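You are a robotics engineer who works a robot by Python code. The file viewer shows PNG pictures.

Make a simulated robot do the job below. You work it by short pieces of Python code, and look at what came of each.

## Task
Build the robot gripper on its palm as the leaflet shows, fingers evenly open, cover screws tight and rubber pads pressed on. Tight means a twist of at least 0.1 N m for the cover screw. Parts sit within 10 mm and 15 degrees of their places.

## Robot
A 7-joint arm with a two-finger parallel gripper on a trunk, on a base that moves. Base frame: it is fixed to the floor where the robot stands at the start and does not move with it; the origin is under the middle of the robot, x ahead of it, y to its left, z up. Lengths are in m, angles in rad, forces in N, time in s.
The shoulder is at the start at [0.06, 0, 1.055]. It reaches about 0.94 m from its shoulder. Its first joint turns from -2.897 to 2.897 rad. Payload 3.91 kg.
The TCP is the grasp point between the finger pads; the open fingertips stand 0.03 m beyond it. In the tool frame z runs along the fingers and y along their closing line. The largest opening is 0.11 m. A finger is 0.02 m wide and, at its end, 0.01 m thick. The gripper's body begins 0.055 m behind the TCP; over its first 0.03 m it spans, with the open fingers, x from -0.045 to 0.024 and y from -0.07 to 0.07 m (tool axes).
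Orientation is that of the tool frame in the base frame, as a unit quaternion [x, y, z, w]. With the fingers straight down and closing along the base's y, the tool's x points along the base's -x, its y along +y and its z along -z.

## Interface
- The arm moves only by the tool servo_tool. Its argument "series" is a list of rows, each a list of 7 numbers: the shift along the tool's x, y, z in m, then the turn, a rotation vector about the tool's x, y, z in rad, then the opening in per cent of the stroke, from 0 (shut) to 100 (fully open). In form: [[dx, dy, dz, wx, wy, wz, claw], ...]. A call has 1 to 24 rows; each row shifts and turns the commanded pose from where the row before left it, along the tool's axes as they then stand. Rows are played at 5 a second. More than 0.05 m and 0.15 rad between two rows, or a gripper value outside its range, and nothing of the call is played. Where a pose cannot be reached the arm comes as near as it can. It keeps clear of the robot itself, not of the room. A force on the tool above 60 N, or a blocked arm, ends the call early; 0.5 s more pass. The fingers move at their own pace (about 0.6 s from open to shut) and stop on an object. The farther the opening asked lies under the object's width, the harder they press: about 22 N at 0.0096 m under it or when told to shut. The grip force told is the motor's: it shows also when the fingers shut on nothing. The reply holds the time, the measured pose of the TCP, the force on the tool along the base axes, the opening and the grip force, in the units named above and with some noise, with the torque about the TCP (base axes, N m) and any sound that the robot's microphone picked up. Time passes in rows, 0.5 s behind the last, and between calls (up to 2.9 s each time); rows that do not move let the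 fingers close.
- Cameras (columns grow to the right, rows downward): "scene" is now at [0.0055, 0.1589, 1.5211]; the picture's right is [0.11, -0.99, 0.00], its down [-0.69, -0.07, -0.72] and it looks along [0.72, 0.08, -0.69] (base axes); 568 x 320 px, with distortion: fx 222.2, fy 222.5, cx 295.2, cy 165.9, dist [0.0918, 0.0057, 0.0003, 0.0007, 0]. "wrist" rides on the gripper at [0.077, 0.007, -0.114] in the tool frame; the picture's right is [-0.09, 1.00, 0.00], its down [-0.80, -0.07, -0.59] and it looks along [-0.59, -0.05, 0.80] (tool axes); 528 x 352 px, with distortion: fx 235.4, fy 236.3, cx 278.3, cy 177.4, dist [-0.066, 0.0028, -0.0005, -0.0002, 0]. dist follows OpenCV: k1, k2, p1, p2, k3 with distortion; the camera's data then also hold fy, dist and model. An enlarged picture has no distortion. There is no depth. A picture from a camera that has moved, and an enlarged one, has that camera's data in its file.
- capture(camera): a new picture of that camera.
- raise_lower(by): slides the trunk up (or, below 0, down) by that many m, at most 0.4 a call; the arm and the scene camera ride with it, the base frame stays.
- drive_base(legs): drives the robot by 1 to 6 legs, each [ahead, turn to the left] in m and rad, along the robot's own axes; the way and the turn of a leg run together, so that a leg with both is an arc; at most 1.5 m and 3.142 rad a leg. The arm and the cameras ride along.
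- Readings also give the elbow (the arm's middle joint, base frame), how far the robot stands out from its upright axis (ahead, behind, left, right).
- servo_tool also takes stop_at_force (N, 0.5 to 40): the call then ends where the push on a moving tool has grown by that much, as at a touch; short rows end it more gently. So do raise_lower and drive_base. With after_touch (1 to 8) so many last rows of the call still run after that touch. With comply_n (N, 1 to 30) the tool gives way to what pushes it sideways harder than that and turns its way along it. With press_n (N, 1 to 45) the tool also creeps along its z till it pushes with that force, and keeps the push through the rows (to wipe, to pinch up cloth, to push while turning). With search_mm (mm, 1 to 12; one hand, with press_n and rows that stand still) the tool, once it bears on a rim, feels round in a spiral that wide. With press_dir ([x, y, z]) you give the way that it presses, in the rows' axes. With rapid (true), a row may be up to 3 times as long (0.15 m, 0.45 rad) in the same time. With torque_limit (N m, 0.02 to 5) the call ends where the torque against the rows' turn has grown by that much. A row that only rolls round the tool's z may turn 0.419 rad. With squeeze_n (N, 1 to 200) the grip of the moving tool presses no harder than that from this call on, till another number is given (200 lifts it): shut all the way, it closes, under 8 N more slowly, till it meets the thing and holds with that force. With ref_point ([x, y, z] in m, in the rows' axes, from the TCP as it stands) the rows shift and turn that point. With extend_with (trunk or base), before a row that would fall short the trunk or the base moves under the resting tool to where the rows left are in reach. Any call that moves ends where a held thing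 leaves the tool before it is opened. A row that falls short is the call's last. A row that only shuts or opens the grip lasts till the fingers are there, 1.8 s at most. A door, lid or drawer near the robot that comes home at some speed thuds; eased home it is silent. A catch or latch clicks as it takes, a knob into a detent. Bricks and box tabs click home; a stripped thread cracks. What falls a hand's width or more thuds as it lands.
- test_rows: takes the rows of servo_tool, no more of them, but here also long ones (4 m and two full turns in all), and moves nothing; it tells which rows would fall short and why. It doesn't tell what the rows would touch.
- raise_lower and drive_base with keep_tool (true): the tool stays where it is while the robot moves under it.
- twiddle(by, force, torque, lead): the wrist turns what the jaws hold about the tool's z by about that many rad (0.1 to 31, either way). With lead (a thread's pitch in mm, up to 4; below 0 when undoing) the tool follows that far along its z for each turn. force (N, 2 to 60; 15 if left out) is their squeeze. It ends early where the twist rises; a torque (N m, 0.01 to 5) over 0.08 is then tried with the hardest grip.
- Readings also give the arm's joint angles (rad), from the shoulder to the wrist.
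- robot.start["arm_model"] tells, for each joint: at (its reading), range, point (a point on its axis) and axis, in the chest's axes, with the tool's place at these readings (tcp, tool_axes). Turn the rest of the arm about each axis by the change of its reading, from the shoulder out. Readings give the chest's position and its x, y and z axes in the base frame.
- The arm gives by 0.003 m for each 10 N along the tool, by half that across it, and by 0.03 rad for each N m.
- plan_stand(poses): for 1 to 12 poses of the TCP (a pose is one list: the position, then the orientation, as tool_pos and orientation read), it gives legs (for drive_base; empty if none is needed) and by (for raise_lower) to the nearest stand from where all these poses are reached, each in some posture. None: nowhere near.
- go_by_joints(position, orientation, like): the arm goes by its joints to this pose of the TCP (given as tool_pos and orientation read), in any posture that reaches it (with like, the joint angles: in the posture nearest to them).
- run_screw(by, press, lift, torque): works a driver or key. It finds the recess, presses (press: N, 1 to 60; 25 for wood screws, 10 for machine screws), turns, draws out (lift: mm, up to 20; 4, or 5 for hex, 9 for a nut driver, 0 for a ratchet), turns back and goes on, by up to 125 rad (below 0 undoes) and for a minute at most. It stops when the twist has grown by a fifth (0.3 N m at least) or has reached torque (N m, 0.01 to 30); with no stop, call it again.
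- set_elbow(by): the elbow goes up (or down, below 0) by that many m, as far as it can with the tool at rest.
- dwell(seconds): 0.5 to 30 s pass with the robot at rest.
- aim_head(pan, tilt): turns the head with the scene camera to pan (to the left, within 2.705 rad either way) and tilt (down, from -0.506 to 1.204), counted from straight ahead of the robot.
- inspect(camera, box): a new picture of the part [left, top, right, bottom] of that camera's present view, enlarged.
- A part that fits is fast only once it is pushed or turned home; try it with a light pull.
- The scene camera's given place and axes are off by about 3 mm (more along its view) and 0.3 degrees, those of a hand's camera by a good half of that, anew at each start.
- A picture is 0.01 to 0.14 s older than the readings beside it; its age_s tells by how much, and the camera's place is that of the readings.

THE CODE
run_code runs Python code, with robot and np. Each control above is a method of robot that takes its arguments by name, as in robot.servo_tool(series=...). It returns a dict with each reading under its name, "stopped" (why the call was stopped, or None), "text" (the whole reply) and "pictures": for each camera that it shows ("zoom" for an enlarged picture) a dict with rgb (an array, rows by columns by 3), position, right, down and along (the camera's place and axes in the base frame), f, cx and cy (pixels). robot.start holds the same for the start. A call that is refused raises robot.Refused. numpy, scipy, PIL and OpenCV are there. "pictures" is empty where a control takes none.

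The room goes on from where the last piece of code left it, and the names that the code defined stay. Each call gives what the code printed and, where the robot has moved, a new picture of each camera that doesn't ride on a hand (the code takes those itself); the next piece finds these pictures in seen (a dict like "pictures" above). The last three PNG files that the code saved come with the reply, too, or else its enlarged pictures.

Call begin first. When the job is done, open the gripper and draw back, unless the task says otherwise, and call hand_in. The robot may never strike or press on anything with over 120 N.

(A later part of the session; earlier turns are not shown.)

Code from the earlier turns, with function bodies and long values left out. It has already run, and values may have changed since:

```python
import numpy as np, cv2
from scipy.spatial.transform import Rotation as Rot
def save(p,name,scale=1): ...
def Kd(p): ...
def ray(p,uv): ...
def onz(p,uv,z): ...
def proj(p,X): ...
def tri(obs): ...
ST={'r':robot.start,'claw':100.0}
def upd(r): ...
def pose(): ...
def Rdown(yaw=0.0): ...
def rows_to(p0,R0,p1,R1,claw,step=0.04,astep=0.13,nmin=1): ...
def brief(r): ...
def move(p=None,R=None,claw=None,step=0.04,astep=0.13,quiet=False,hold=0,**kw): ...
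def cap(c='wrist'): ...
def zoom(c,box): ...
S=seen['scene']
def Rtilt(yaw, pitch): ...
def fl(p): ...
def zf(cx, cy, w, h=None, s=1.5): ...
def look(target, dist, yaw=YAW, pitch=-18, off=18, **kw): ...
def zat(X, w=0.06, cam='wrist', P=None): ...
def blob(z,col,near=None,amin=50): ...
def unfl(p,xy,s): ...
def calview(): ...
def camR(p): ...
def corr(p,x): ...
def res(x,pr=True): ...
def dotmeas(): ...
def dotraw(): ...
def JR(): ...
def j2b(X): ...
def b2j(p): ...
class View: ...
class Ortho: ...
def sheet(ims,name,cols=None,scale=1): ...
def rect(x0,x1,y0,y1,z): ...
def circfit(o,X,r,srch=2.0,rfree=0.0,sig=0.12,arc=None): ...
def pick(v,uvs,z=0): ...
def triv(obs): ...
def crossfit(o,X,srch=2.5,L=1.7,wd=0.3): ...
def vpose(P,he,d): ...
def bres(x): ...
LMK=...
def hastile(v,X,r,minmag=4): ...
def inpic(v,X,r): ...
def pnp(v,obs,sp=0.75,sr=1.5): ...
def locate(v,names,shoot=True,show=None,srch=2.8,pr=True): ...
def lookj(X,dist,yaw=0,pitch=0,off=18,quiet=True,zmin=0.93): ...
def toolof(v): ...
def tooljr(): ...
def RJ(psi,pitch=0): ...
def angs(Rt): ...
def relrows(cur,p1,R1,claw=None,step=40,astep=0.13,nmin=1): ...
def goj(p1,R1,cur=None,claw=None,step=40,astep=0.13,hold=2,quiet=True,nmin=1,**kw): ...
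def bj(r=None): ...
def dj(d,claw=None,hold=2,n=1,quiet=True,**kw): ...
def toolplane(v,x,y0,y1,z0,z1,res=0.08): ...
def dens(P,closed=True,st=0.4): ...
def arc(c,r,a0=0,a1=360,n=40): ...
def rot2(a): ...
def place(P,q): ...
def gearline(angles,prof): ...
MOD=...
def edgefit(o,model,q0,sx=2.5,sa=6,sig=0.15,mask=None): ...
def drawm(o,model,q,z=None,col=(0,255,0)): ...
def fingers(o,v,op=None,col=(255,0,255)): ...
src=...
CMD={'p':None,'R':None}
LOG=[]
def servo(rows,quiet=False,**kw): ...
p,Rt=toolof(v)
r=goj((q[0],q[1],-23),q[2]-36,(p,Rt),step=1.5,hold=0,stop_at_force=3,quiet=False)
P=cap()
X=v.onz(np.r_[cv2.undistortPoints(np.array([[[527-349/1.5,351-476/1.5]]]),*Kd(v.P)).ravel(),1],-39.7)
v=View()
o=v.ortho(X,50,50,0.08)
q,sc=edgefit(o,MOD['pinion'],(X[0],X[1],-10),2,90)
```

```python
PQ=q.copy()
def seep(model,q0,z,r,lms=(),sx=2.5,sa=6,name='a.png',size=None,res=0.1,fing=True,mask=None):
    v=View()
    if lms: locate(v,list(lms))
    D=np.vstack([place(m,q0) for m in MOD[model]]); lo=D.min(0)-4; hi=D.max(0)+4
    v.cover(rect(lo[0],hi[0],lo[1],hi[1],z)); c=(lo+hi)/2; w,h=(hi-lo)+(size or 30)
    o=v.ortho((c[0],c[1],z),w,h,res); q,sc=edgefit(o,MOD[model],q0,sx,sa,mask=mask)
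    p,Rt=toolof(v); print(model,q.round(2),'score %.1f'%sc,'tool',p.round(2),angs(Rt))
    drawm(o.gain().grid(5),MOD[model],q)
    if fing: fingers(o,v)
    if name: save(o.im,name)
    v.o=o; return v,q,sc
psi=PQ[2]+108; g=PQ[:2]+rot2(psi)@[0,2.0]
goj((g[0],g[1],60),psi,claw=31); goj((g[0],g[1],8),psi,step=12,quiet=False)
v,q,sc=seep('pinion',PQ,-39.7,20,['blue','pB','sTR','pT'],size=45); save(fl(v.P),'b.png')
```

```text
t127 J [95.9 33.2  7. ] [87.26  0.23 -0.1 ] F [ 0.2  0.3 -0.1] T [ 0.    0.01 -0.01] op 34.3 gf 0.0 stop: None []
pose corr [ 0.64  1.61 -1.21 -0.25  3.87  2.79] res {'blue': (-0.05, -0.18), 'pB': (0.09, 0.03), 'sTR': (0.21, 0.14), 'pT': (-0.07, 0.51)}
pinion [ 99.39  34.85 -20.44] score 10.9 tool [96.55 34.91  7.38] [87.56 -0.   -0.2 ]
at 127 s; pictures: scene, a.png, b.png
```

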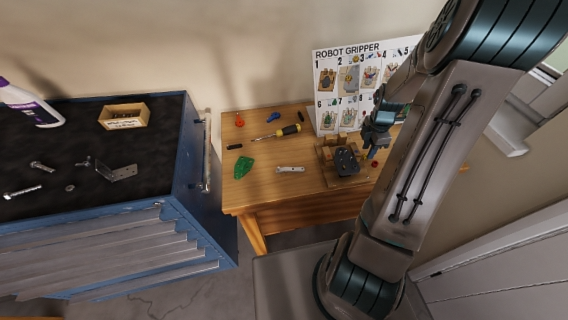

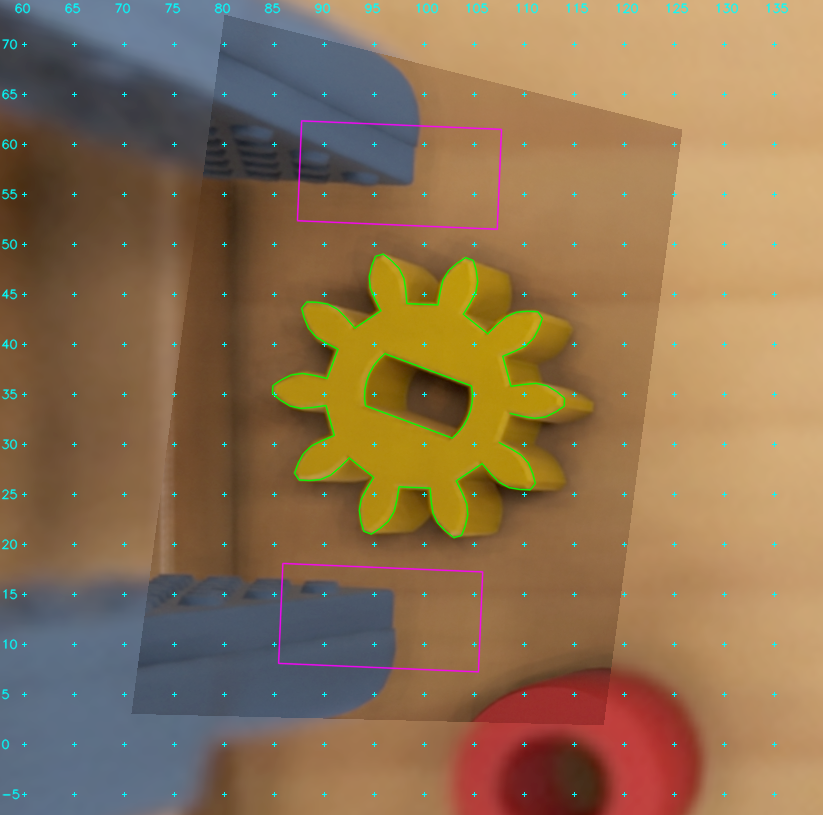

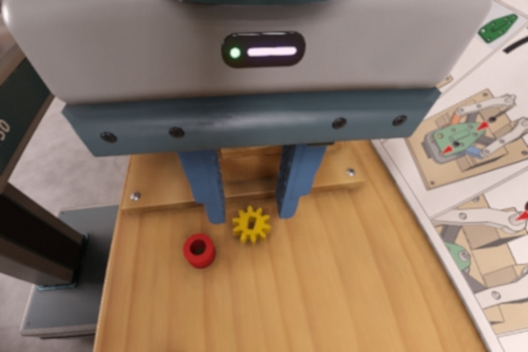

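```python
src='''
def visible(v,X,r=0):
    p,Rt=toolof(v); h=v.r['opening']*500; c=(v.c-p)@Rt
    a=np.linspace(0,2*np.pi,8,endpoint=False)
    for Y in np.array(X,float)+np.c_[r*np.cos(a),r*np.sin(a),0*a]:
        e=(Y-p)@Rt; t=np.linspace(0,1,200)[:,None]; S=c+(e-c)*t
        if ((S[:,2]<-53)&(S[:,0]<27)).any(): return False
        if ((S[:,2]<30)&(np.abs(S[:,0])<11)&(np.abs(S[:,1])>h-0.5)&(np.abs(S[:,1])<h+np.where(S[:,2]<1,17,11.5))).any(): return False
    return True
def locate(v,names,shoot=True,show=None,srch=2.8,pr=True):
    names=[n for n in names if inpic(v,LMK[n][0],LMK[n][2]*0.8) and visible(v,LMK[n][0],LMK[n][2]*0.8)]
    if shoot:
        for n in names:
            X,k,r,sg=LMK[n]
            if not hastile(v,X,r+2): v.around(X,1)
    v.obs=[]; v.names=[]
    for it in range(2):
        obs=[];ims=[];ok=[]
        for n in names:
            X,k,r,sg=LMK[n]; sr=srch if it==0 else 0.7; o=v.ortho(X,2*r+2*sr+2,None,0.07)
            c,_,sc=circfit(o,X,r,sr) if k=='c' else crossfit(o,X,sr)
            if sc<(5 if k=='c' else 9): continue
            ok.append(n); obs.append((X,v.dirto(c),sg)); ims.append(cv2.resize(o.gain().circ(c,r if k=='c' else 0.4).im,(150,150),interpolation=cv2.INTER_AREA))
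        if not obs:
            if pr: print('no landmarks')
            return v
        d,e=pnp(v,obs); names=ok
    v.obs=obs; v.lmims=ims; v.names=names
    if pr: print('pose corr',d.round(1),'res',' '.join('%s %.2f'%(n,np.linalg.norm(ee)) for n,ee in zip(names,e)))
    if show: sheet(ims,show,8)
    return v
'''
open('h10.py','w').write(src); exec(src)
v.reset(); locate(v,['sTR','sBR']); q,sc=edgefit(v.ortho((99,34,-39.7),60,60,0.1),MOD['pinion'],PQ); print(q,sc,toolof(v)[0])
g=q[:2]+rot2(psi)@[0,2.0]
r=goj((g[0],g[1],-19.2),q[2]+108,toolof(v),step=4,stop_at_force=4,quiet=False)
v,q,sc=seep('pinion',PQ,-39.7,20,['sTR','sBR'],size=35)
print([ (round(t),d.round(1)) for t,d in LOG[-6:]])
```

```text
pose corr [-0.1  0.4 -0.4  0.5 -0.1  0.1] res sTR 0.01 sBR 0.02
[ 99.0409  34.0017 -20.4414] 10.831230396795528 [96.2529 34.0155  7.8886]
t129 J [ 96.8  34.9 -18.9] [87.26  0.23 -0.1 ] F [0.9 0.1 0.1] T [-0.04 -0.    0.01] op 34.3 gf 0.1 stop: None []
no landmarks
pinion [ 99.69  33.45 -20.7 ] score 9.7 tool [ 97.09  34.26 -20.04] [87.35  0.18 -0.11]
[(120, array([0., 0., 0.])), (121, array([ 1.4,  0.5, -0.1])), (123, array([ 2.3,  0.9, -1. ])), (126, array([ 2.5,  0. , -0.1])), (127, array([ 1.5, -0.5, -1.1])), (129, array([1.7, 1.1, 0.1]))]
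at 129 s; pictures: scene, a.png
```

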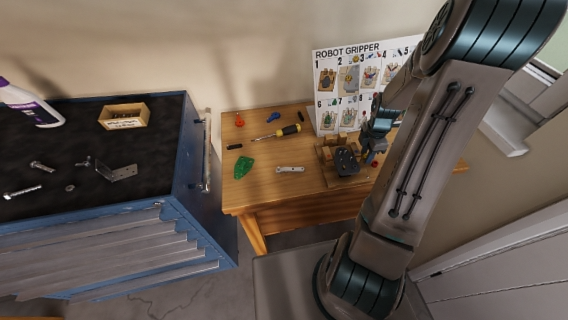

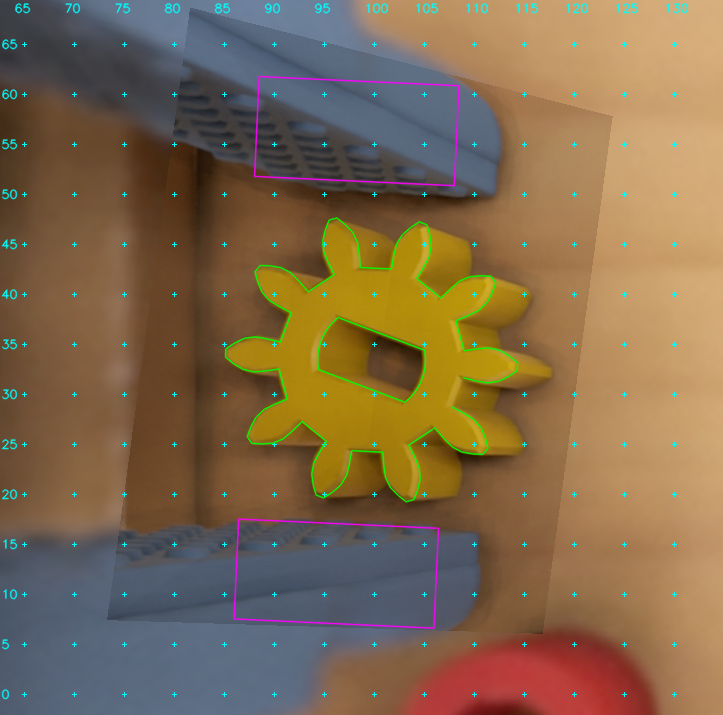

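```python
src='''
def grip(claw=0,n=5,**kw):
    r=servo([[0,0,0,0,0,0,float(claw)]]*n,quiet=True,**kw); bj(r); extra(r); return r
KNOWN={'time','tool_pos','orientation','wrist_force','wrist_torque','opening','finger_force','joint angles','elbow',"joints allow a turn about the tool's z of",'trunk travel left (down, up)','robot x, y, heading','stands out','chest position','chest axes','head pan, tilt'}
def extra(r):
    for l in r['text'].split('\\n'):
        if l.split(':')[0] not in KNOWN and l!=r['stopped']: print('  >>',l)
_servo=servo
def servo(rows,quiet=False,**kw):
    r=_servo(rows,quiet,**kw)
    for l in r['text'].split('\\n'):
        if l.split(':')[0] not in KNOWN and l!=r['stopped'] and 'mean' not in l: print('  >>',l)
    return r
def T3(q,z):
    R=np.eye(3); R[:2,:2]=rot2(q[2]); return np.r_[q[:2],z],R
def inhand(v,q,z):
    p,Rt=toolof(v); X,R=T3(q,z); return Rt.T@(X-p),Rt.T@R
def partof(H,cur):
    p,Rt=cur; X=p+Rt@H[0]; R=Rt@H[1]; return np.r_[X[:2],np.degrees(np.arctan2(R[1,0],R[0,0]))],X[2]
def toolfor(H,q,z):
    X,R=T3(q,z); Rt=R@H[1].T; return X-Rt@H[0],Rt
'''
open('h11.py','w').write(src); exec(src)
grip(0,6,squeeze_n=25)
v,q,sc=seep('pinion',q,-39.7,20,size=25); H=inhand(v,q,-39.7); print(H)
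dj((0,0,20),n=3); dj((0,0,70),n=3,quiet=False)
v=View(); q0,z=partof(H,toolof(v)); v,q,sc=seep('pinion',q0,z,20,size=25,name='b.png'); print(q0,inhand(v,q,z))
```

```text
t131 J [ 96.7  34.9 -19.2] [87.42  0.03  0.32] F [-0.6  1.2  0.1] T [0.03 0.01 0.01] op 26.9 gf 22.8 stop: None []
  >> mean force: [-0.03, 0.07, -0.09]
pinion [ 98.99  34.45 -20.44] score 9.2 tool [ 96.71  34.48 -19.6 ] [87.39 -0.02  0.28]
(array([ 2.2885,  0.0207, 20.097 ]), array([[ 0.952 ,  0.3062, -0.0006],
       [ 0.3062, -0.952 , -0.0049],
       [-0.002 ,  0.0045, -1.    ]]))
t133 J [97.7 35.5 71.7] [87.42  0.03  0.32] F [-0.5  0.4  0.2] T [-0.03  0.03  0.01] op 26.9 gf 21.4 stop: None []
pinion [100.51  35.08 -20.79] score 8.1 tool [98.15 35.16 70.14] [87.3   0.08  0.14]
[100.4592  35.08   -20.5268] (array([ 2.3383,  0.0191, 20.097 ]), array([[ 0.9506,  0.3105,  0.0012],
       [ 0.3105, -0.9506, -0.0026],
       [ 0.0004,  0.0028, -1.    ]]))
at 133 s; pictures: scene, a.png, b.png
```

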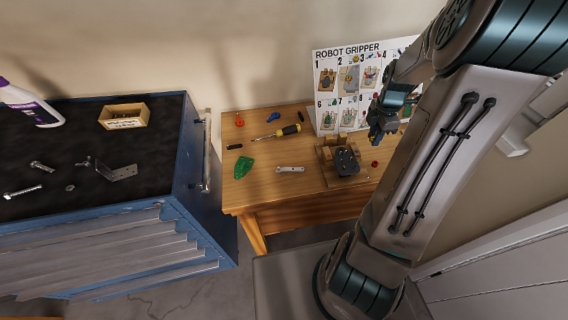

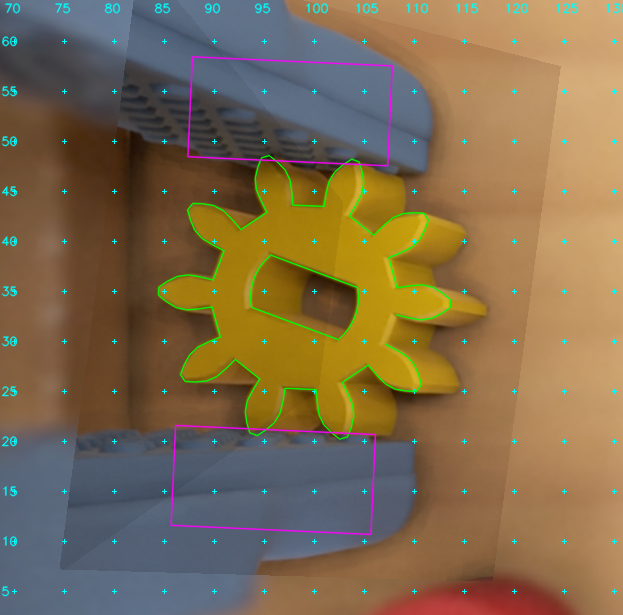

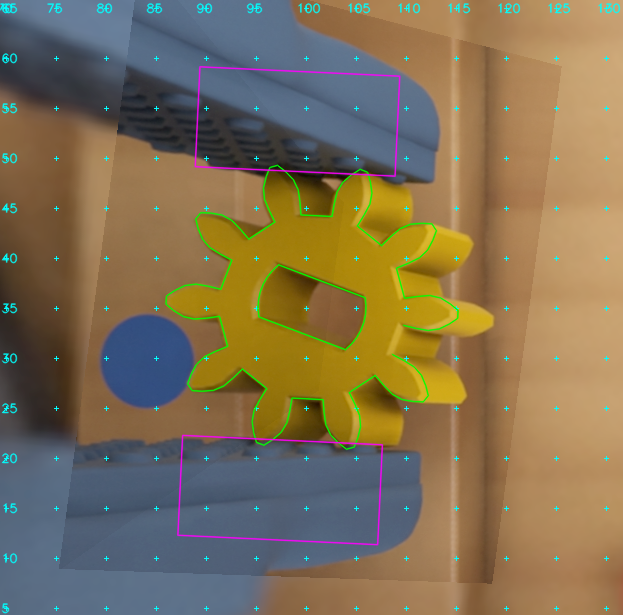

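```python
ALL=['red','blue','pB','pT','sBL','sBR','sTL','sTR']
def hover(H,qt,z,lms=ALL,tol=0.45,tries=3,step=10,model=None,name='a.png',cur=None):
    # bring the held part to pose qt, top at height z, judged against the jig
    tp,tR=toolfor(H,qt,z)
    for k in range(tries+1):
        v=View(); locate(v,lms); cur=toolof(v); q,zz=partof(H,cur); e=np.r_[q[:2]-qt[:2],zz-z,(q[2]-qt[2]+180)%360-180]
        print(' err',e.round(2),'tilt',(np.degrees((cur[1]@H[1])[:2,2])).round(2))
        if (np.linalg.norm(e[:2])<tol and abs(e[2])<1.5 and abs(e[3])<0.5) or k==tries: break
        r=goj(tp,tR,cur,step=step)
        if r['stopped']: break
    return v,e
QT=np.array([-17.5,-30,-90.])
tp,tR=toolfor(H,QT,50); print(tp,angs(tR))
goj(tp,tR,quiet=False)
v,e=hover(H,QT,32,tries=1)
q0,z=partof(H,toolof(v)); v.around(np.r_[q0[:2],z],18); o=v.ortho(np.r_[q0[:2],z],70,70,0.1); q,sc=edgefit(o,MOD['pinion'],q0); print(q0,q,sc)
save(drawm(o.gain().grid(5),MOD['pinion'],q).im,'a.png'); save(fl(v.P),'b.png',1.5)
```

```text
[-18.2715 -27.856   70.0981] [17.83  0.26  0.12]
t136 J [-20.6 -28.6  69.9] [17.8   0.33  0.14] F [ 0.6 -0.8 -0.5] T [ 0.    0.01 -0.02] op 26.9 gf 21.7 stop: None []
pose corr [-0.5  0.   0.9 -0.2 -2.4 -0.6] res red 0.04 blue 0.04 pB 0.19 sBL 0.09 sBR 0.07
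 err [-1.49 -1.55 17.75  0.04] tilt [-0.14  0.09]
pose corr [ 0.8 -0.1  1.  -0.9 -1.3 -0.5] res blue 0.03 pB 0.13 sBL 0.04 sBR 0.12
 err [-0.45 -0.83 -0.36  0.1 ] tilt [-0.14  0.01]
[-17.947  -30.8264 -89.9024] [-17.9462 -30.8264 -89.6413] 8.197755598188165
at 137 s; pictures: scene, a.png, b.png
```

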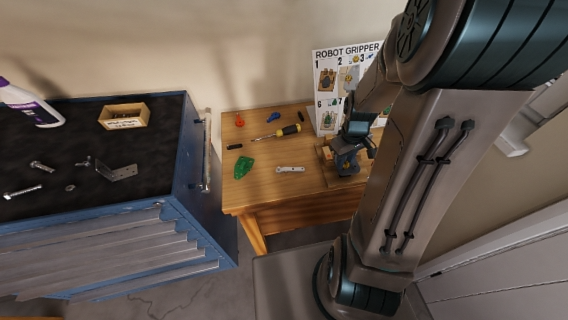

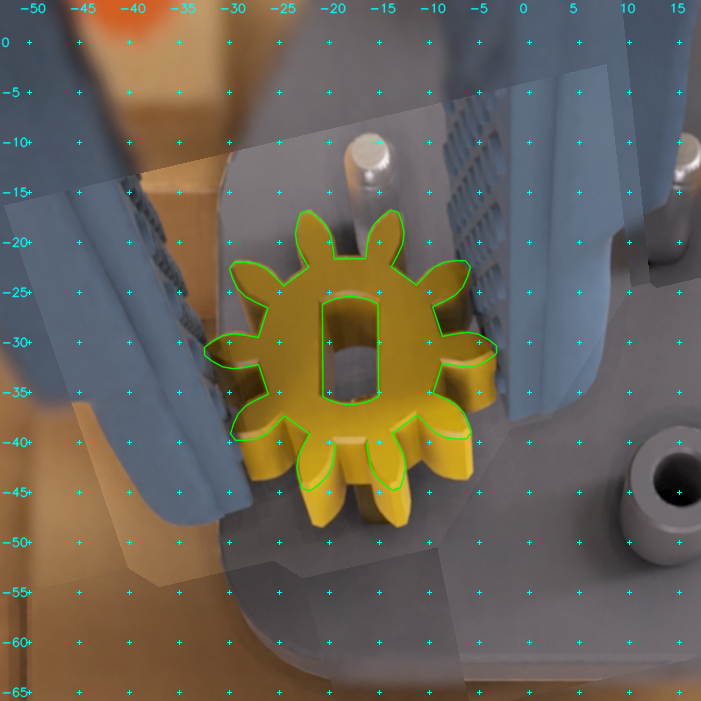

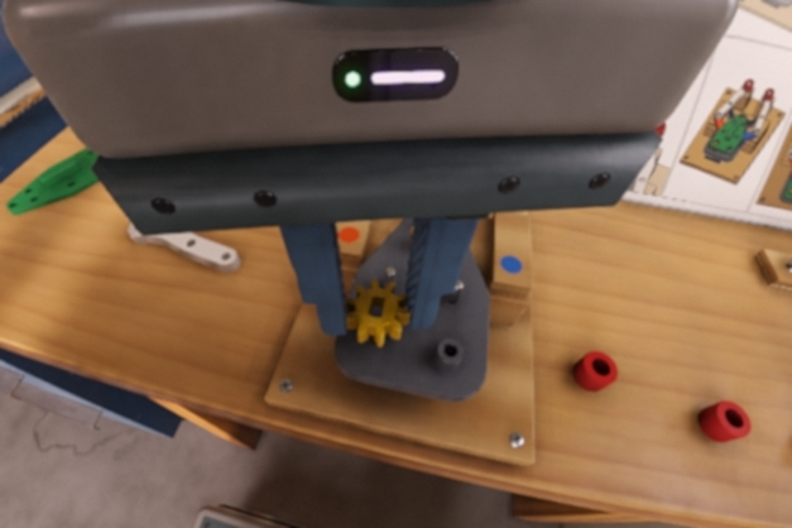

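```python
H=inhand(v,(q+q0)/2,z)
v,e=hover(H,QT,24,tries=4,step=4)
r=dj((-e[0]*0.5,-e[1]*0.5,-6),n=6,hold=0,stop_at_force=4,quiet=False)
v,e=hover(H,QT,10,tries=0)
q0,z=partof(H,toolof(v)); v.around(np.r_[q0[:2],z],18); o=v.ortho(np.r_[q0[:2],z],50,50,0.07); q,sc=edgefit(o,MOD['pinion'],q0); print(q0,q,sc)
save(drawm(o.gain().grid(5),MOD['pinion'],q).im,'a.png')
```

```text
pose corr [ 0.7 -0.1  1.  -1.  -1.5 -0.4] res blue 0.03 pB 0.13 sBL 0.04 sBR 0.16
 err [-0.46 -0.83  7.64  0.23] tilt [-0.01  0.01]
pose corr [-0.5  0.   1.3 -1.3 -0.3  0.1] res blue 0.02 pB 0.15 sBL 0.04 sBR 0.10
 err [ 1.05  0.95 -1.19 -0.02] tilt [ 0.26 -0.06]
pose corr [-0.1 -0.   0.  -0.7 -1.1  0.1] res blue 0.01 pB 0.10 sBL 0.01 sBR 0.08
 err [-0.49  0.18  0.27 -0.03] tilt [ 0.24 -0.01]
pose corr [-0.7 -0.1  0.5 -0.2 -0.7  0.5] res blue 0.01 pB 0.11 sBL 0.01 sBR 0.08
 err [ 0.17  0.14  0.11 -0.04] tilt [-0.24  0.15]
t140 J [-17.8 -27.9  37.9] [17.69  0.59 -0.18] F [ 1.4 -2.9  1.2] T [-0.09 -0.05  0.01] op 26.9 gf 21.7 stop: None []
pose corr [ 0.2  0.2  0.1 -1.6 -1.  -0.4] res blue 0.03 pB 0.13 sBL 0.03 sBR 0.14
 err [-0.19 -0.03  8.11 -0.02] tilt [-0.31  0.29]
[-17.6875 -30.0276 -90.0194] [-17.6875 -29.9776 -90.0194] 9.053219986512344
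at 140 s; pictures: scene, a.png
```

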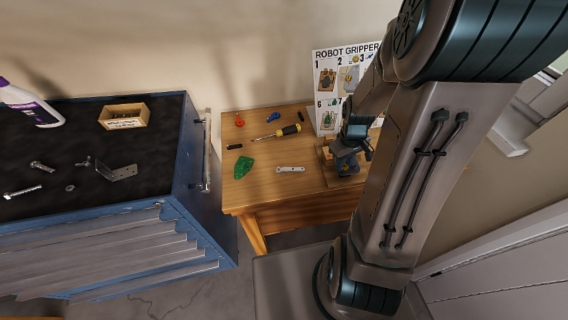

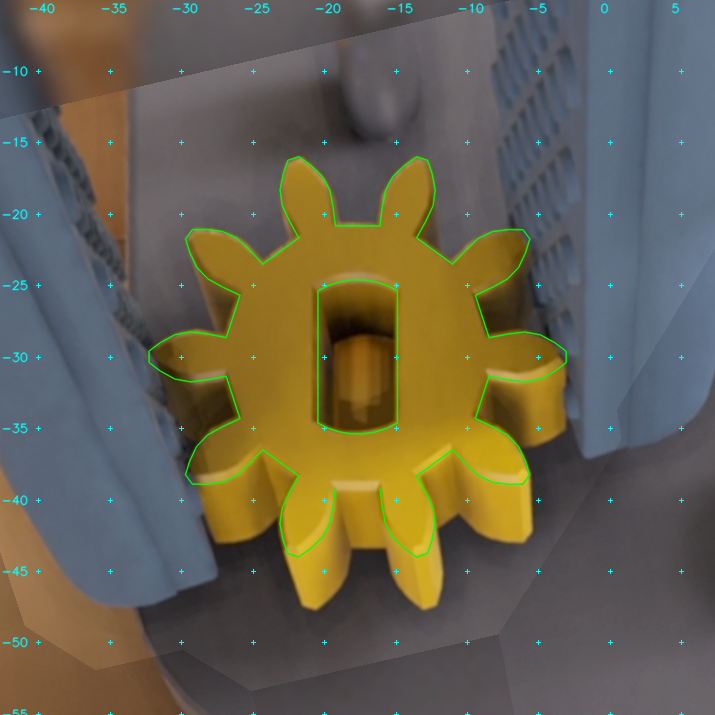

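```python
r=dj((0.2,-0.2,-11),n=11,hold=0,stop_at_force=6,quiet=False)
r=upd(robot.dwell(seconds=0.5)); bj(r)
v,e=hover(H,QT,10,tries=0)
q0,z=partof(H,toolof(v)); v.around(np.r_[q0[:2],z],18); o=v.ortho(np.r_[q0[:2],z],70,60,0.08); q,sc=edgefit(o,MOD['pinion'],q0); print(q0,q,sc)
save(drawm(o.gain().grid(5),MOD['pinion'],q).im,'a.png')
```

```text
t143 J [-18.1 -27.9  30.6] [17.56  0.57  0.05] F [ 0.5 -0.3  0.5] T [ 0.    0.02 -0.02] op 26.9 gf 21.7 stop: stopped in row 11: the force on the tool changed by as much as was asked; the commanded pose now lies on the row's line, as far along as the tool got []
t144 J [-18.1 -27.9  30.6] [17.56  0.57  0.05] F [0.1 0.2 0.6] T [-0.02  0.01  0.  ] op 26.9 gf 21.9 stop: None []
pose corr [ 0.1  0.1  0.3 -0.5 -1.7  1. ] res blue 0.01 pB 0.08 sBL 0.03 sBR 0.09
 err [-0.16 -0.76  0.34 -0.03] tilt [-0.26  0.06]
[-17.6642 -30.7617 -90.0303] [-17.6642 -30.7117 -90.0303] 9.539566564417196
at 144 s; pictures: scene, a.png
```

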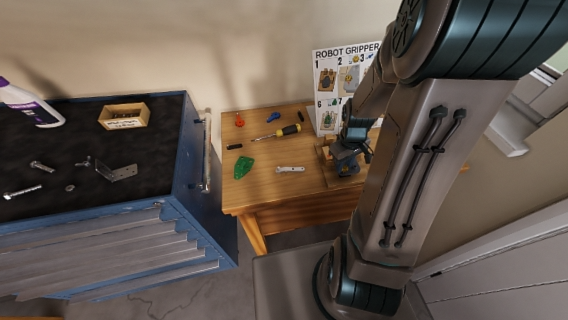

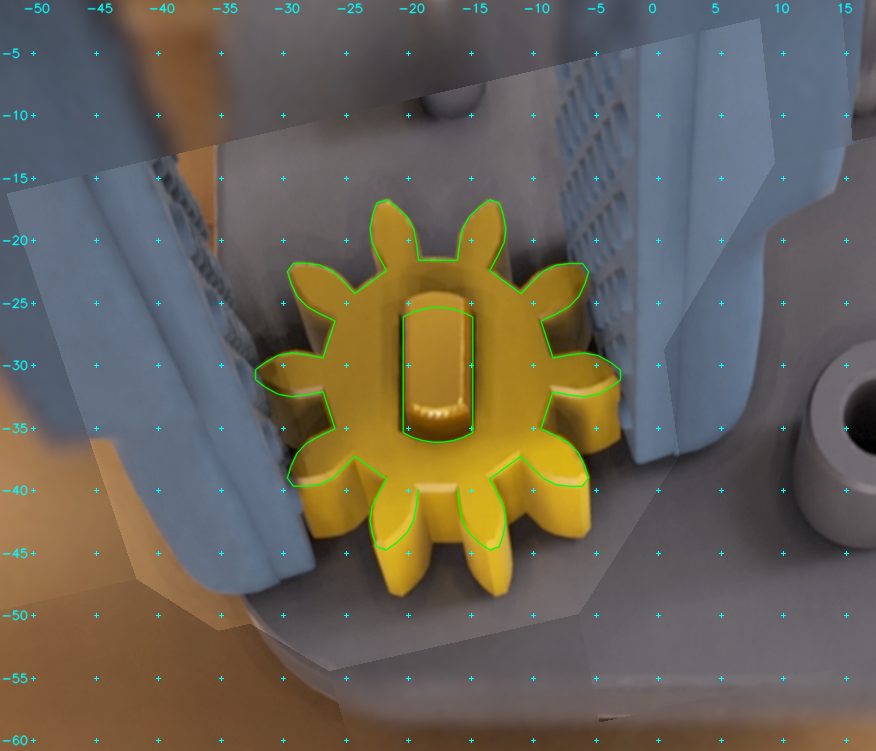

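```python
r=dj((0,0,-4),n=4,hold=0,stop_at_force=10,quiet=False)
grip(29.5,4)
dj((0,0,25),n=5,quiet=False); dj((0,0,50),n=2,claw=60)
v=lookj((0,0,0),200,pitch=-12); locate(v,ALL); v.around((-17.5,-30,10),17)
o=v.ortho((-17.5,-30,10),50,50,0.07); q,sc=edgefit(o,MOD['pinion'][:1],QT); print(q,sc); save(drawm(o.gain().grid(5),MOD['pinion'],q).im,'a.png')
```

```text
t145 J [-18.  -27.6  30.6] [17.56  0.57  0.05] F [ 0.9  0.8 -0.2] T [ 0.02  0.04 -0.02] op 26.9 gf 22.1 stop: stopped in row 4: the force on the tool changed by as much as was asked; the commanded pose now lies on the row's line, as far along as the tool got []
t146 J [-18.  -27.6  30.6] [17.56  0.57  0.05] F [ 0.3 -0.8  0.1] T [0.03 0.04 0.01] op 32.1 gf 0.0 stop: None []
  >> mean force: [-0.15, 0.02, 0.28]
t148 J [-17.  -26.8  55.1] [17.56  0.57  0.05] F [ 0.1 -0.2  1.1] T [ 0.   -0.04 -0.02] op 32.1 gf 0.1 stop: None []
pose corr [ 0.1  0.3  0.3 -0.7 -0.3  0.6] res pB 0.08 pT 0.02 sBL 0.05 sBR 0.03
[-17.6008 -30.05   -90.2419] 15.265820348614561
at 151 s; pictures: scene, a.png
```

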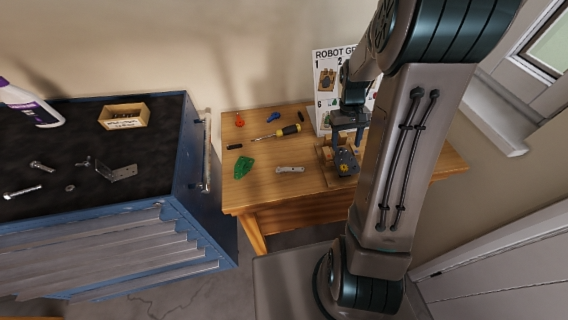

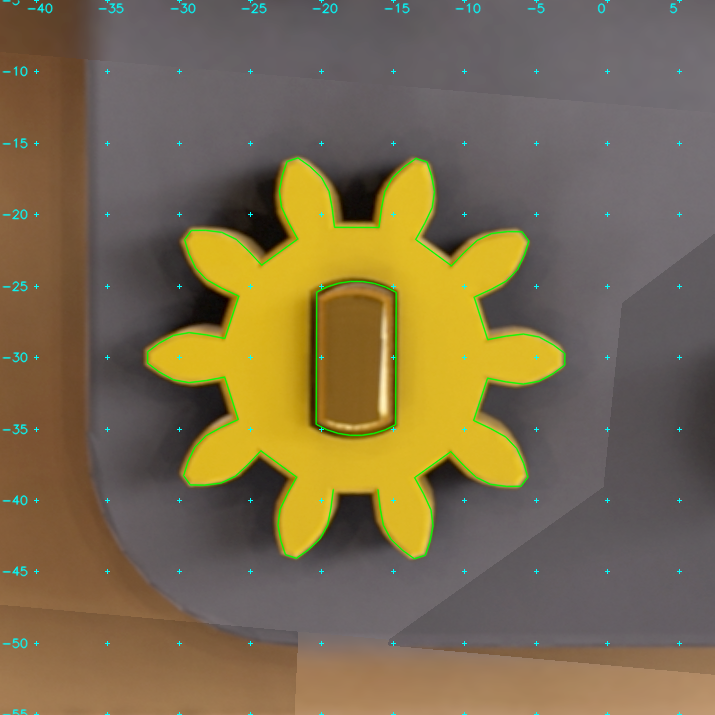

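```python
def test(p1,R1):
    if np.isscalar(R1): R1=RJ(R1)
    rows=relrows(tooljr(),p1,R1,step=100,astep=0.4); t=robot.test_rows(series=rows); print(np.round(p1),t['text']); return t
goj((-150,60,150),0,claw=100,quiet=False)
for p_ in [(-344,305,-18),(-344,305,60),(-206,310,-18),(-86,290,-18),(-375,178,-18)]: test(p_,0)
v=View(); save(fl(v.P),'a.png',1.5)
vs=View('scene'); vs.cover(rect(-440,-30,-50,390,-50),4); save(vs.ortho((-250,170,-45),520,520,0.5).gain().grid(50).im,'b.png')
```

```text
t152 J [-148.    60.7  153.3] [-0.05 -0.21  0.24] F [ 0.3 -0.9 -1.2] T [ 0.02  0.02 -0.01] op 109.8 gf 0.1 stop: None []
[-344  305  -18] every row is in reach
[-344  305   60] every row is in reach
[-206  310  -18] every row is in reach
[-86 290 -18] every row is in reach
[-375  178  -18] every row is in reach
at 152 s; pictures: scene, a.png, b.png
```

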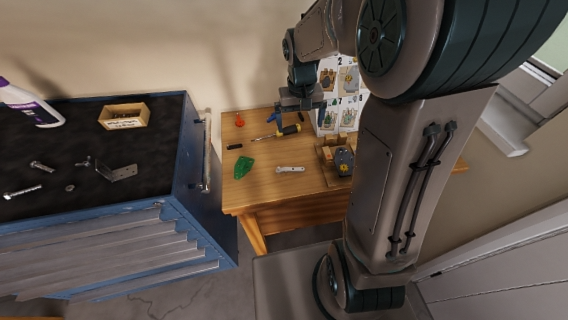

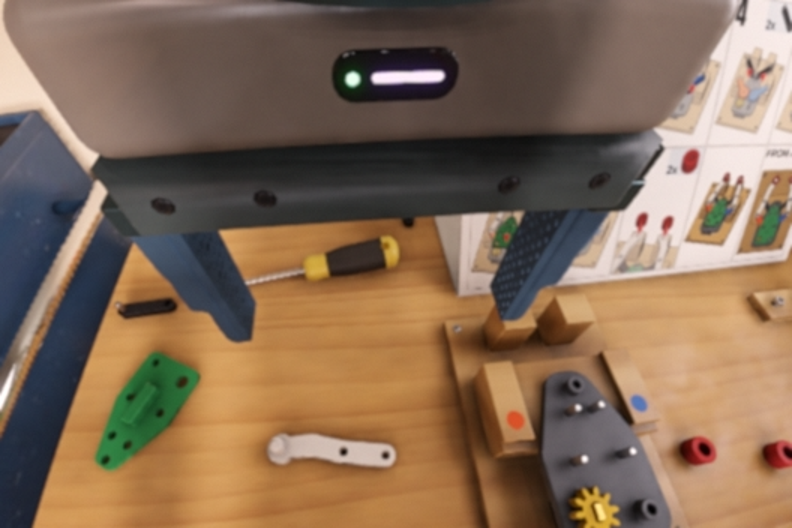

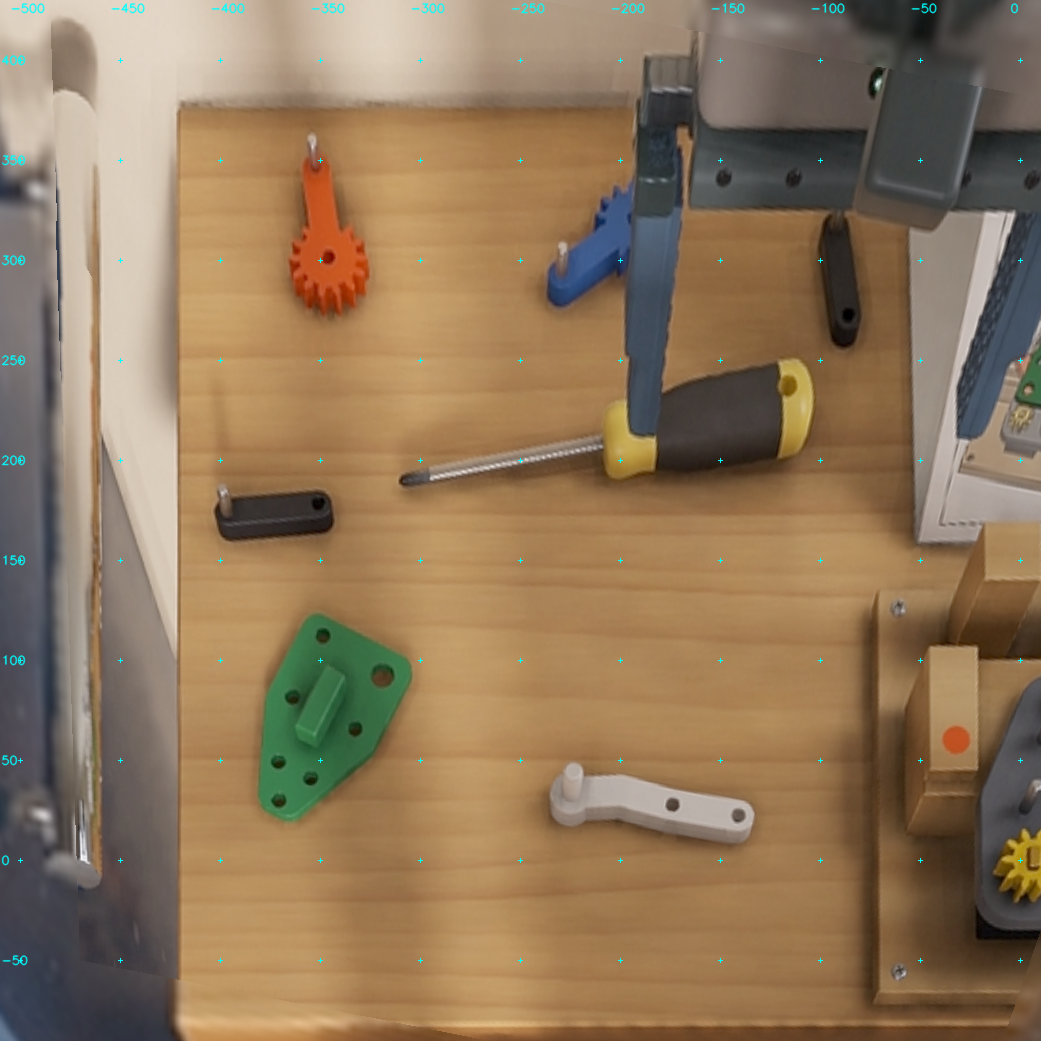

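```python
v1=lookj((-340,270,-45),250,pitch=0,off=18); bj(); v1.cover(rect(-372,-322,275,358,-40)); 
vs1=View('scene'); p,Rt=toolof(v1); vs1.cover([p+np.array([x,0,z]) for x in(-110,110) for z in (-30,260)],3)
save(fl(v1.P),'b.png',1.5)
v2=lookj((-340,300,-45),250,pitch=20,off=18); bj(); v2.cover(rect(-372,-322,275,358,-40))
sheet([v.ortho((-347,318,-39.7),70,110,0.12).gain().grid(5) for v in (v1,v2)],'a.png')
print(v1.c,v2.c)
```

```text
t155 J [-342.1  268.9   77.6] [-0.05  0.34 -0.02] F [0.1 0.1 0.3] T [-0.02  0.    0.03] op 109.8 gf 0.1 stop: None []
t156 J [-340.1  257.5   71.8] [ 0.09 -0.15 19.46] F [-0.3  0.  -0.4] T [ 0.02 -0.01  0.  ] op 109.8 gf 0.0 stop: None []
[-349.4896  192.0282  190.5557] [-348.4859  145.881   152.404 ]
at 156 s; pictures: scene, b.png, a.png
```

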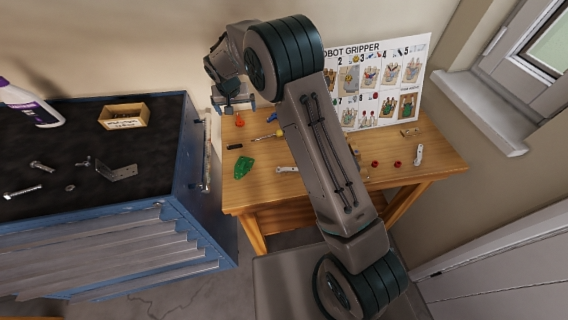

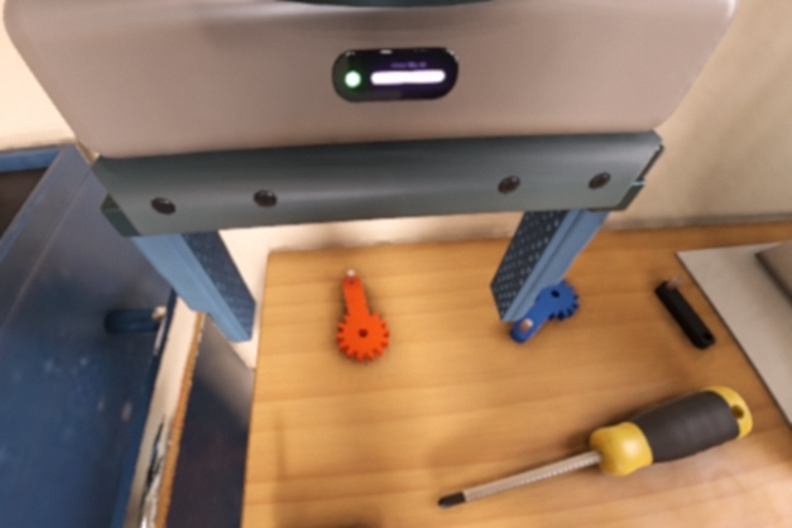

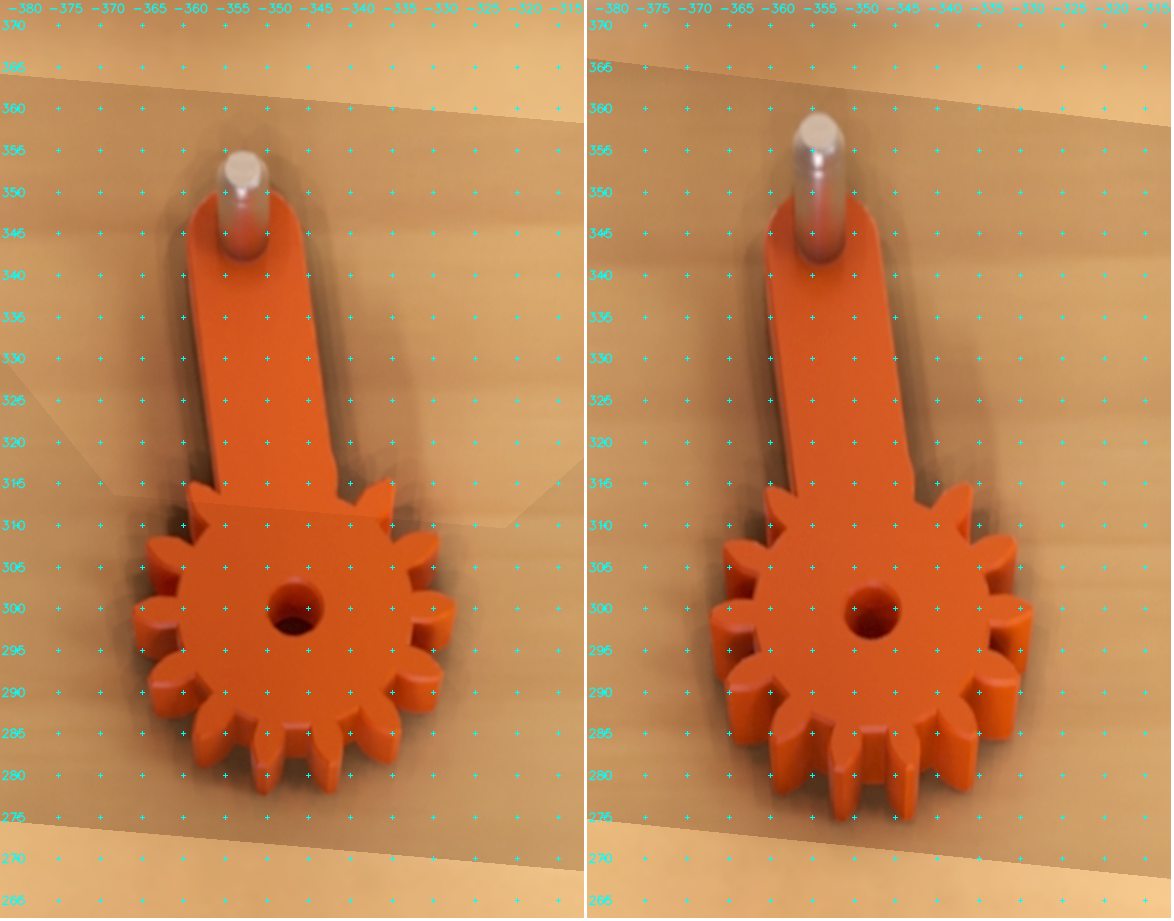

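```python
ARM_PROF=[(14.2,1.75),(15.5,1.85),(16.7,1.8),(17.7,1.55),(18.6,1.1),(19.4,0.55)]
def armmodel(ph):
    g=gearline(ph+360/14*np.arange(1,13 if ph>0 else 13),ARM_PROF)
    return [g,np.vstack([[(16,-7)],arc((45,0),7,-90,-40,6)]),np.vstack([arc((45,0),7,40,90,6),[(16,7)]]),arc((0,0),3.4)]
MOD['arm']=armmodel(6.43)
ims=[]
for v in (v1,v2):
    o=v.ortho((-347,318,-39.7),60,90,0.1); q,sc=edgefit(o,MOD['arm'],(-346.7,300,98)); print(q,sc); ims.append(drawm(o.gain(),MOD['arm'],q))
OQ=q.copy()
sheet(ims,'a.png')
goj((-270,230,60),90,quiet=False)
vs=View('scene'); p,Rt=tooljr(); vs.cover([p+np.array([x,0,z]) for x in(-110,110) for z in (-40,300)],3)
gx,gz=np.meshgrid(np.arange(-130,130,0.5),np.arange(320,-50,-0.5)); im=vs.sample(p+np.stack([gx,0*gx,gz],-1)); im=(255*(im/255.)**0.6).astype(np.uint8)
for x in range(-120,121,20):
    for z in range(-40,301,20): cv2.drawMarker(im,(int((x+130)*2),int((320-z)*2)),(0,255,255) if x and z else (255,0,0),cv2.MARKER_CROSS,5,1)
save(im,'b.png',1.2)
upd(robot.aim_head(pan=-0.4,tilt=0.4)); S1=cap('scene'); save(S1,'c.png',1.5)
```

```text
[-346.7311  299.8447   97.7363] 9.202692519676516
[-347.8811  299.4447   97.7363] 8.693077209544391
t159 J [-270.4  229.1   59.3] [90.18 -0.15  0.17] F [ 0.2 -0.2 -0.1] T [ 0.    0.   -0.03] op 109.8 gf 0.2 stop: None []
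at 160 s; pictures: scene, a.png, b.png, c.png
```

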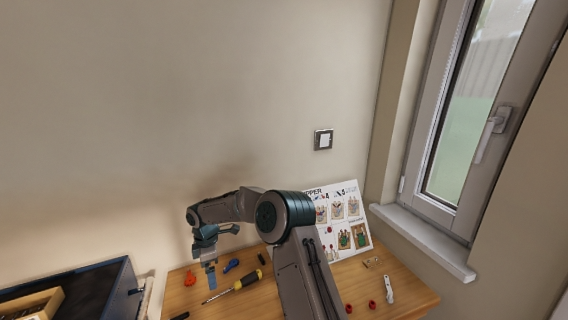

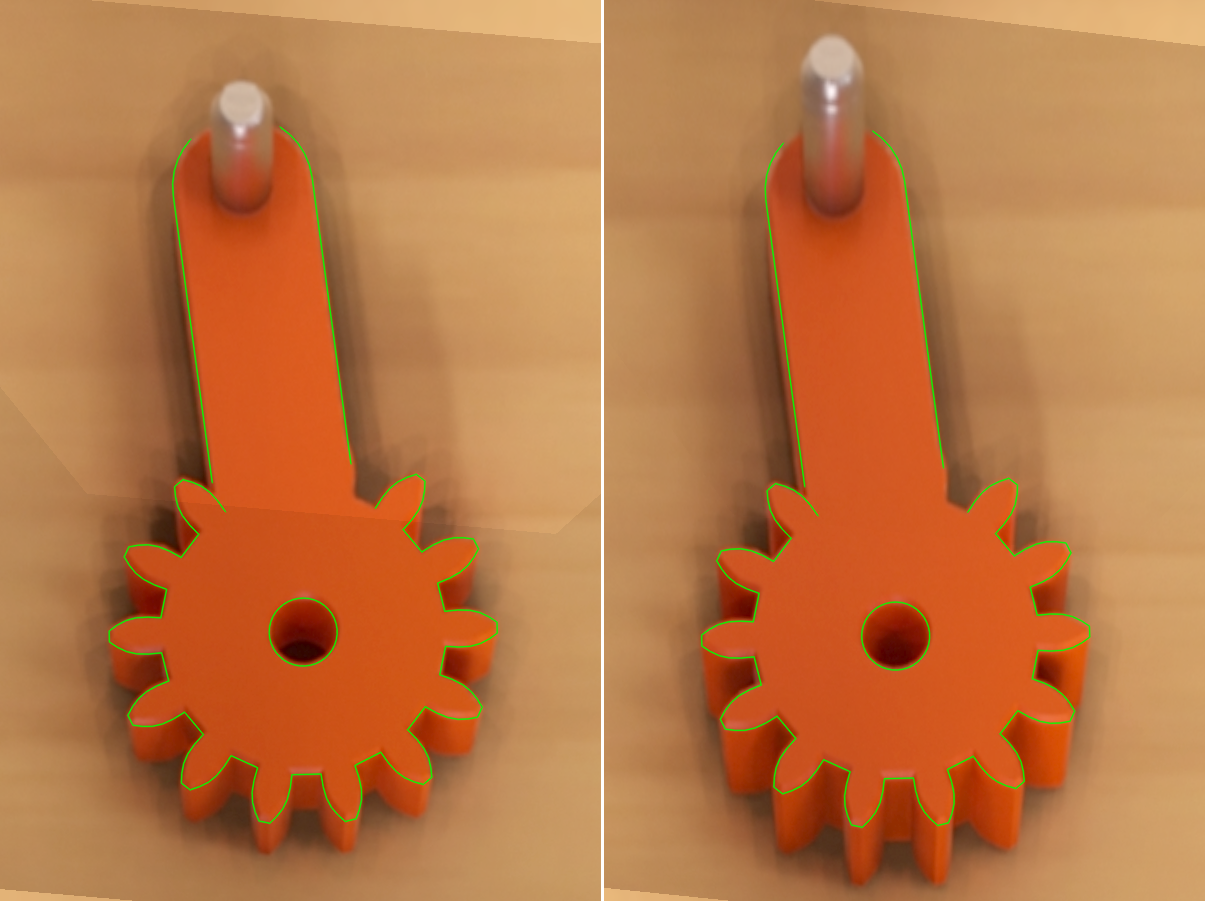

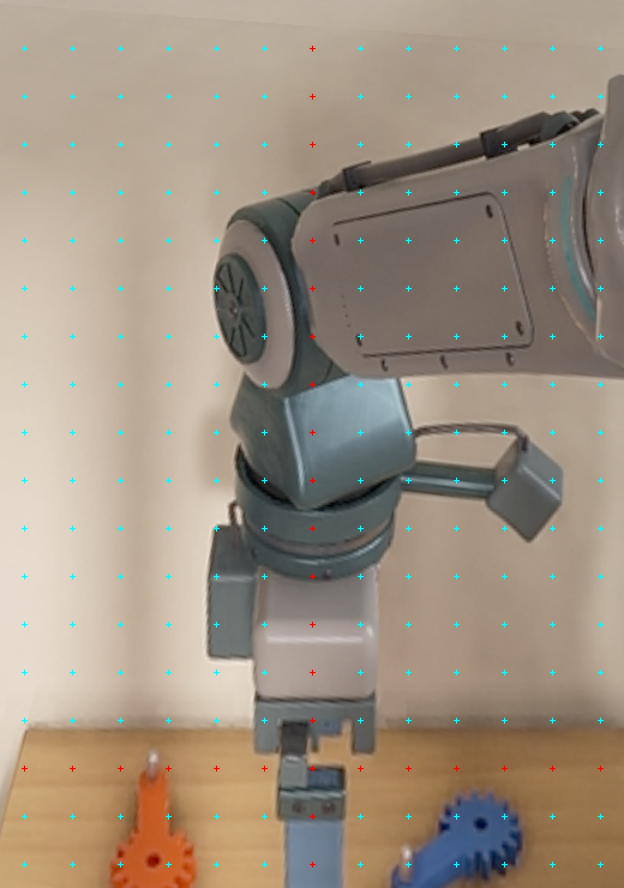

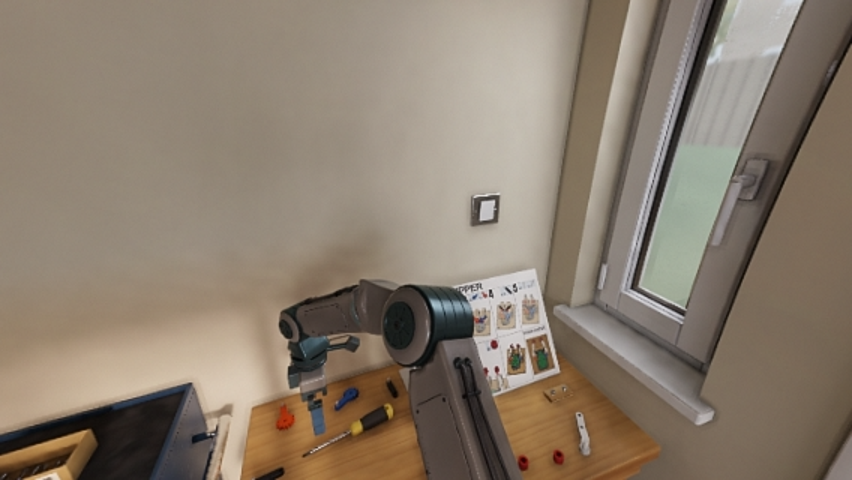

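```python
for n,a,b in [('switch',(373.5,29),(486,209)),('leafTR',(400,83.5),(535,269)),('cab corner',(199.5,110),(191,383))]:
    X,e=tri([(S,a),(S1,np.array(b)/1.5)]); print(n,b2j(X).round(),np.round(e,4))
upd(robot.aim_head(pan=-0.2,tilt=0.9)); S2=cap('scene'); save(S2,'a.png',2)
print('wall floor right',b2j([0.6786,-0.3324,0]))
```

```text
switch [230. 390. 390.] [0.0001 0.0001]
leafTR [369. 322. 208.] [0.0009 0.0009]
cab corner [-510.  356.   85.] [0.0015 0.0015]
wall floor right [ 481.7148    2.7663 -900.1   ]
at 162 s; pictures: scene, a.png
```

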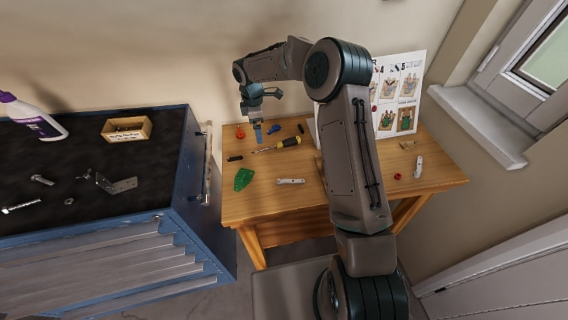

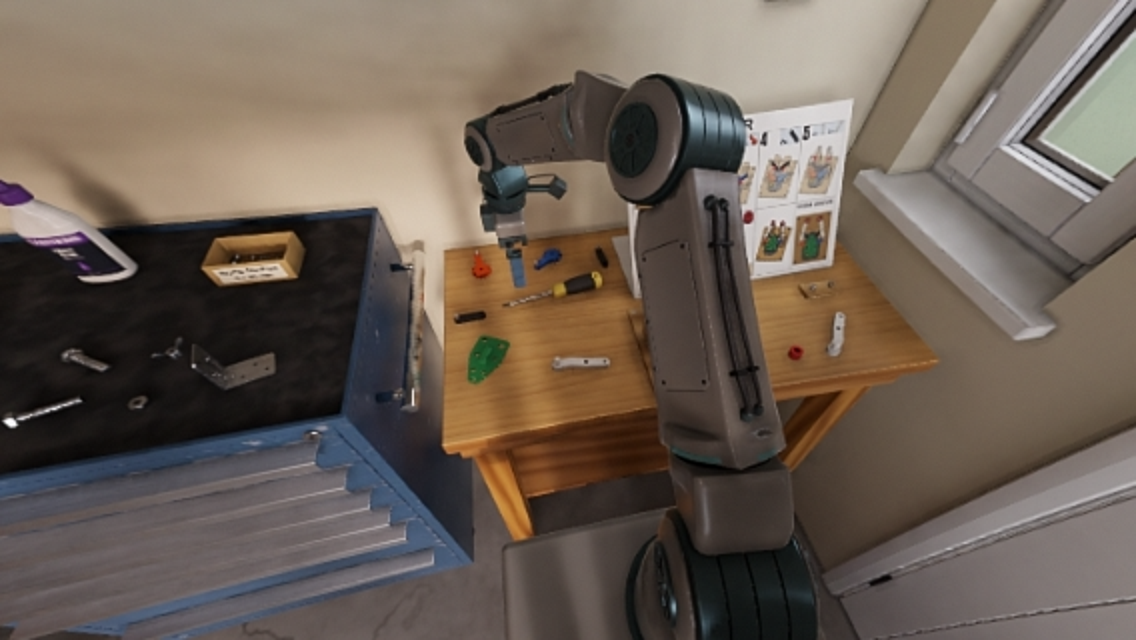

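```python
src='''
def gpose(q,off,dpsi): return place(off,q),q[2]+dpsi
def approach(model,q,ztop,off,dpsi,claw,zh=12,z0=70,lms=(),name='a.png',size=30):
    g,psi=gpose(q,off,dpsi)
    goj((g[0],g[1],z0),psi,claw=claw); r=goj((g[0],g[1],zh),psi,step=12,stop_at_force=6)
    return seep(model,q,ztop,0,lms,sx=3.5,name=name,size=size)
def descend(v,model,q,ztop,off,dpsi,zg=-19.2,lms=(),name='b.png',size=30):
    g,psi=gpose(q,off,dpsi); r=goj((g[0],g[1],zg),psi,toolof(v),step=4,stop_at_force=4,quiet=False)
    v,q,sc=seep(model,q,ztop,0,lms,name=name,size=size); print('in tool',inhand(v,q,ztop)[0].round(2)); return v,q,sc
'''
open('h12.py','w').write(src); exec(src)
goj((-330,270,70),8,claw=24)
v,q,sc=approach('arm',OQ,-39.7,(32,0),-90,24); bj()
```

```text
arm [-347.03  300.44   97.74] score 10.0 tool [-353.61  328.85   11.99] [ 7.45 -0.08  0.05]
t169 J [-354.3  329.3   11.8] [ 7.44 -0.11  0.  ] F [ 0.1 -0.1  0.7] T [-0.02 -0.01 -0.01] op 27.0 gf 0.0 stop: None []
at 169 s; pictures: scene, a.png
```

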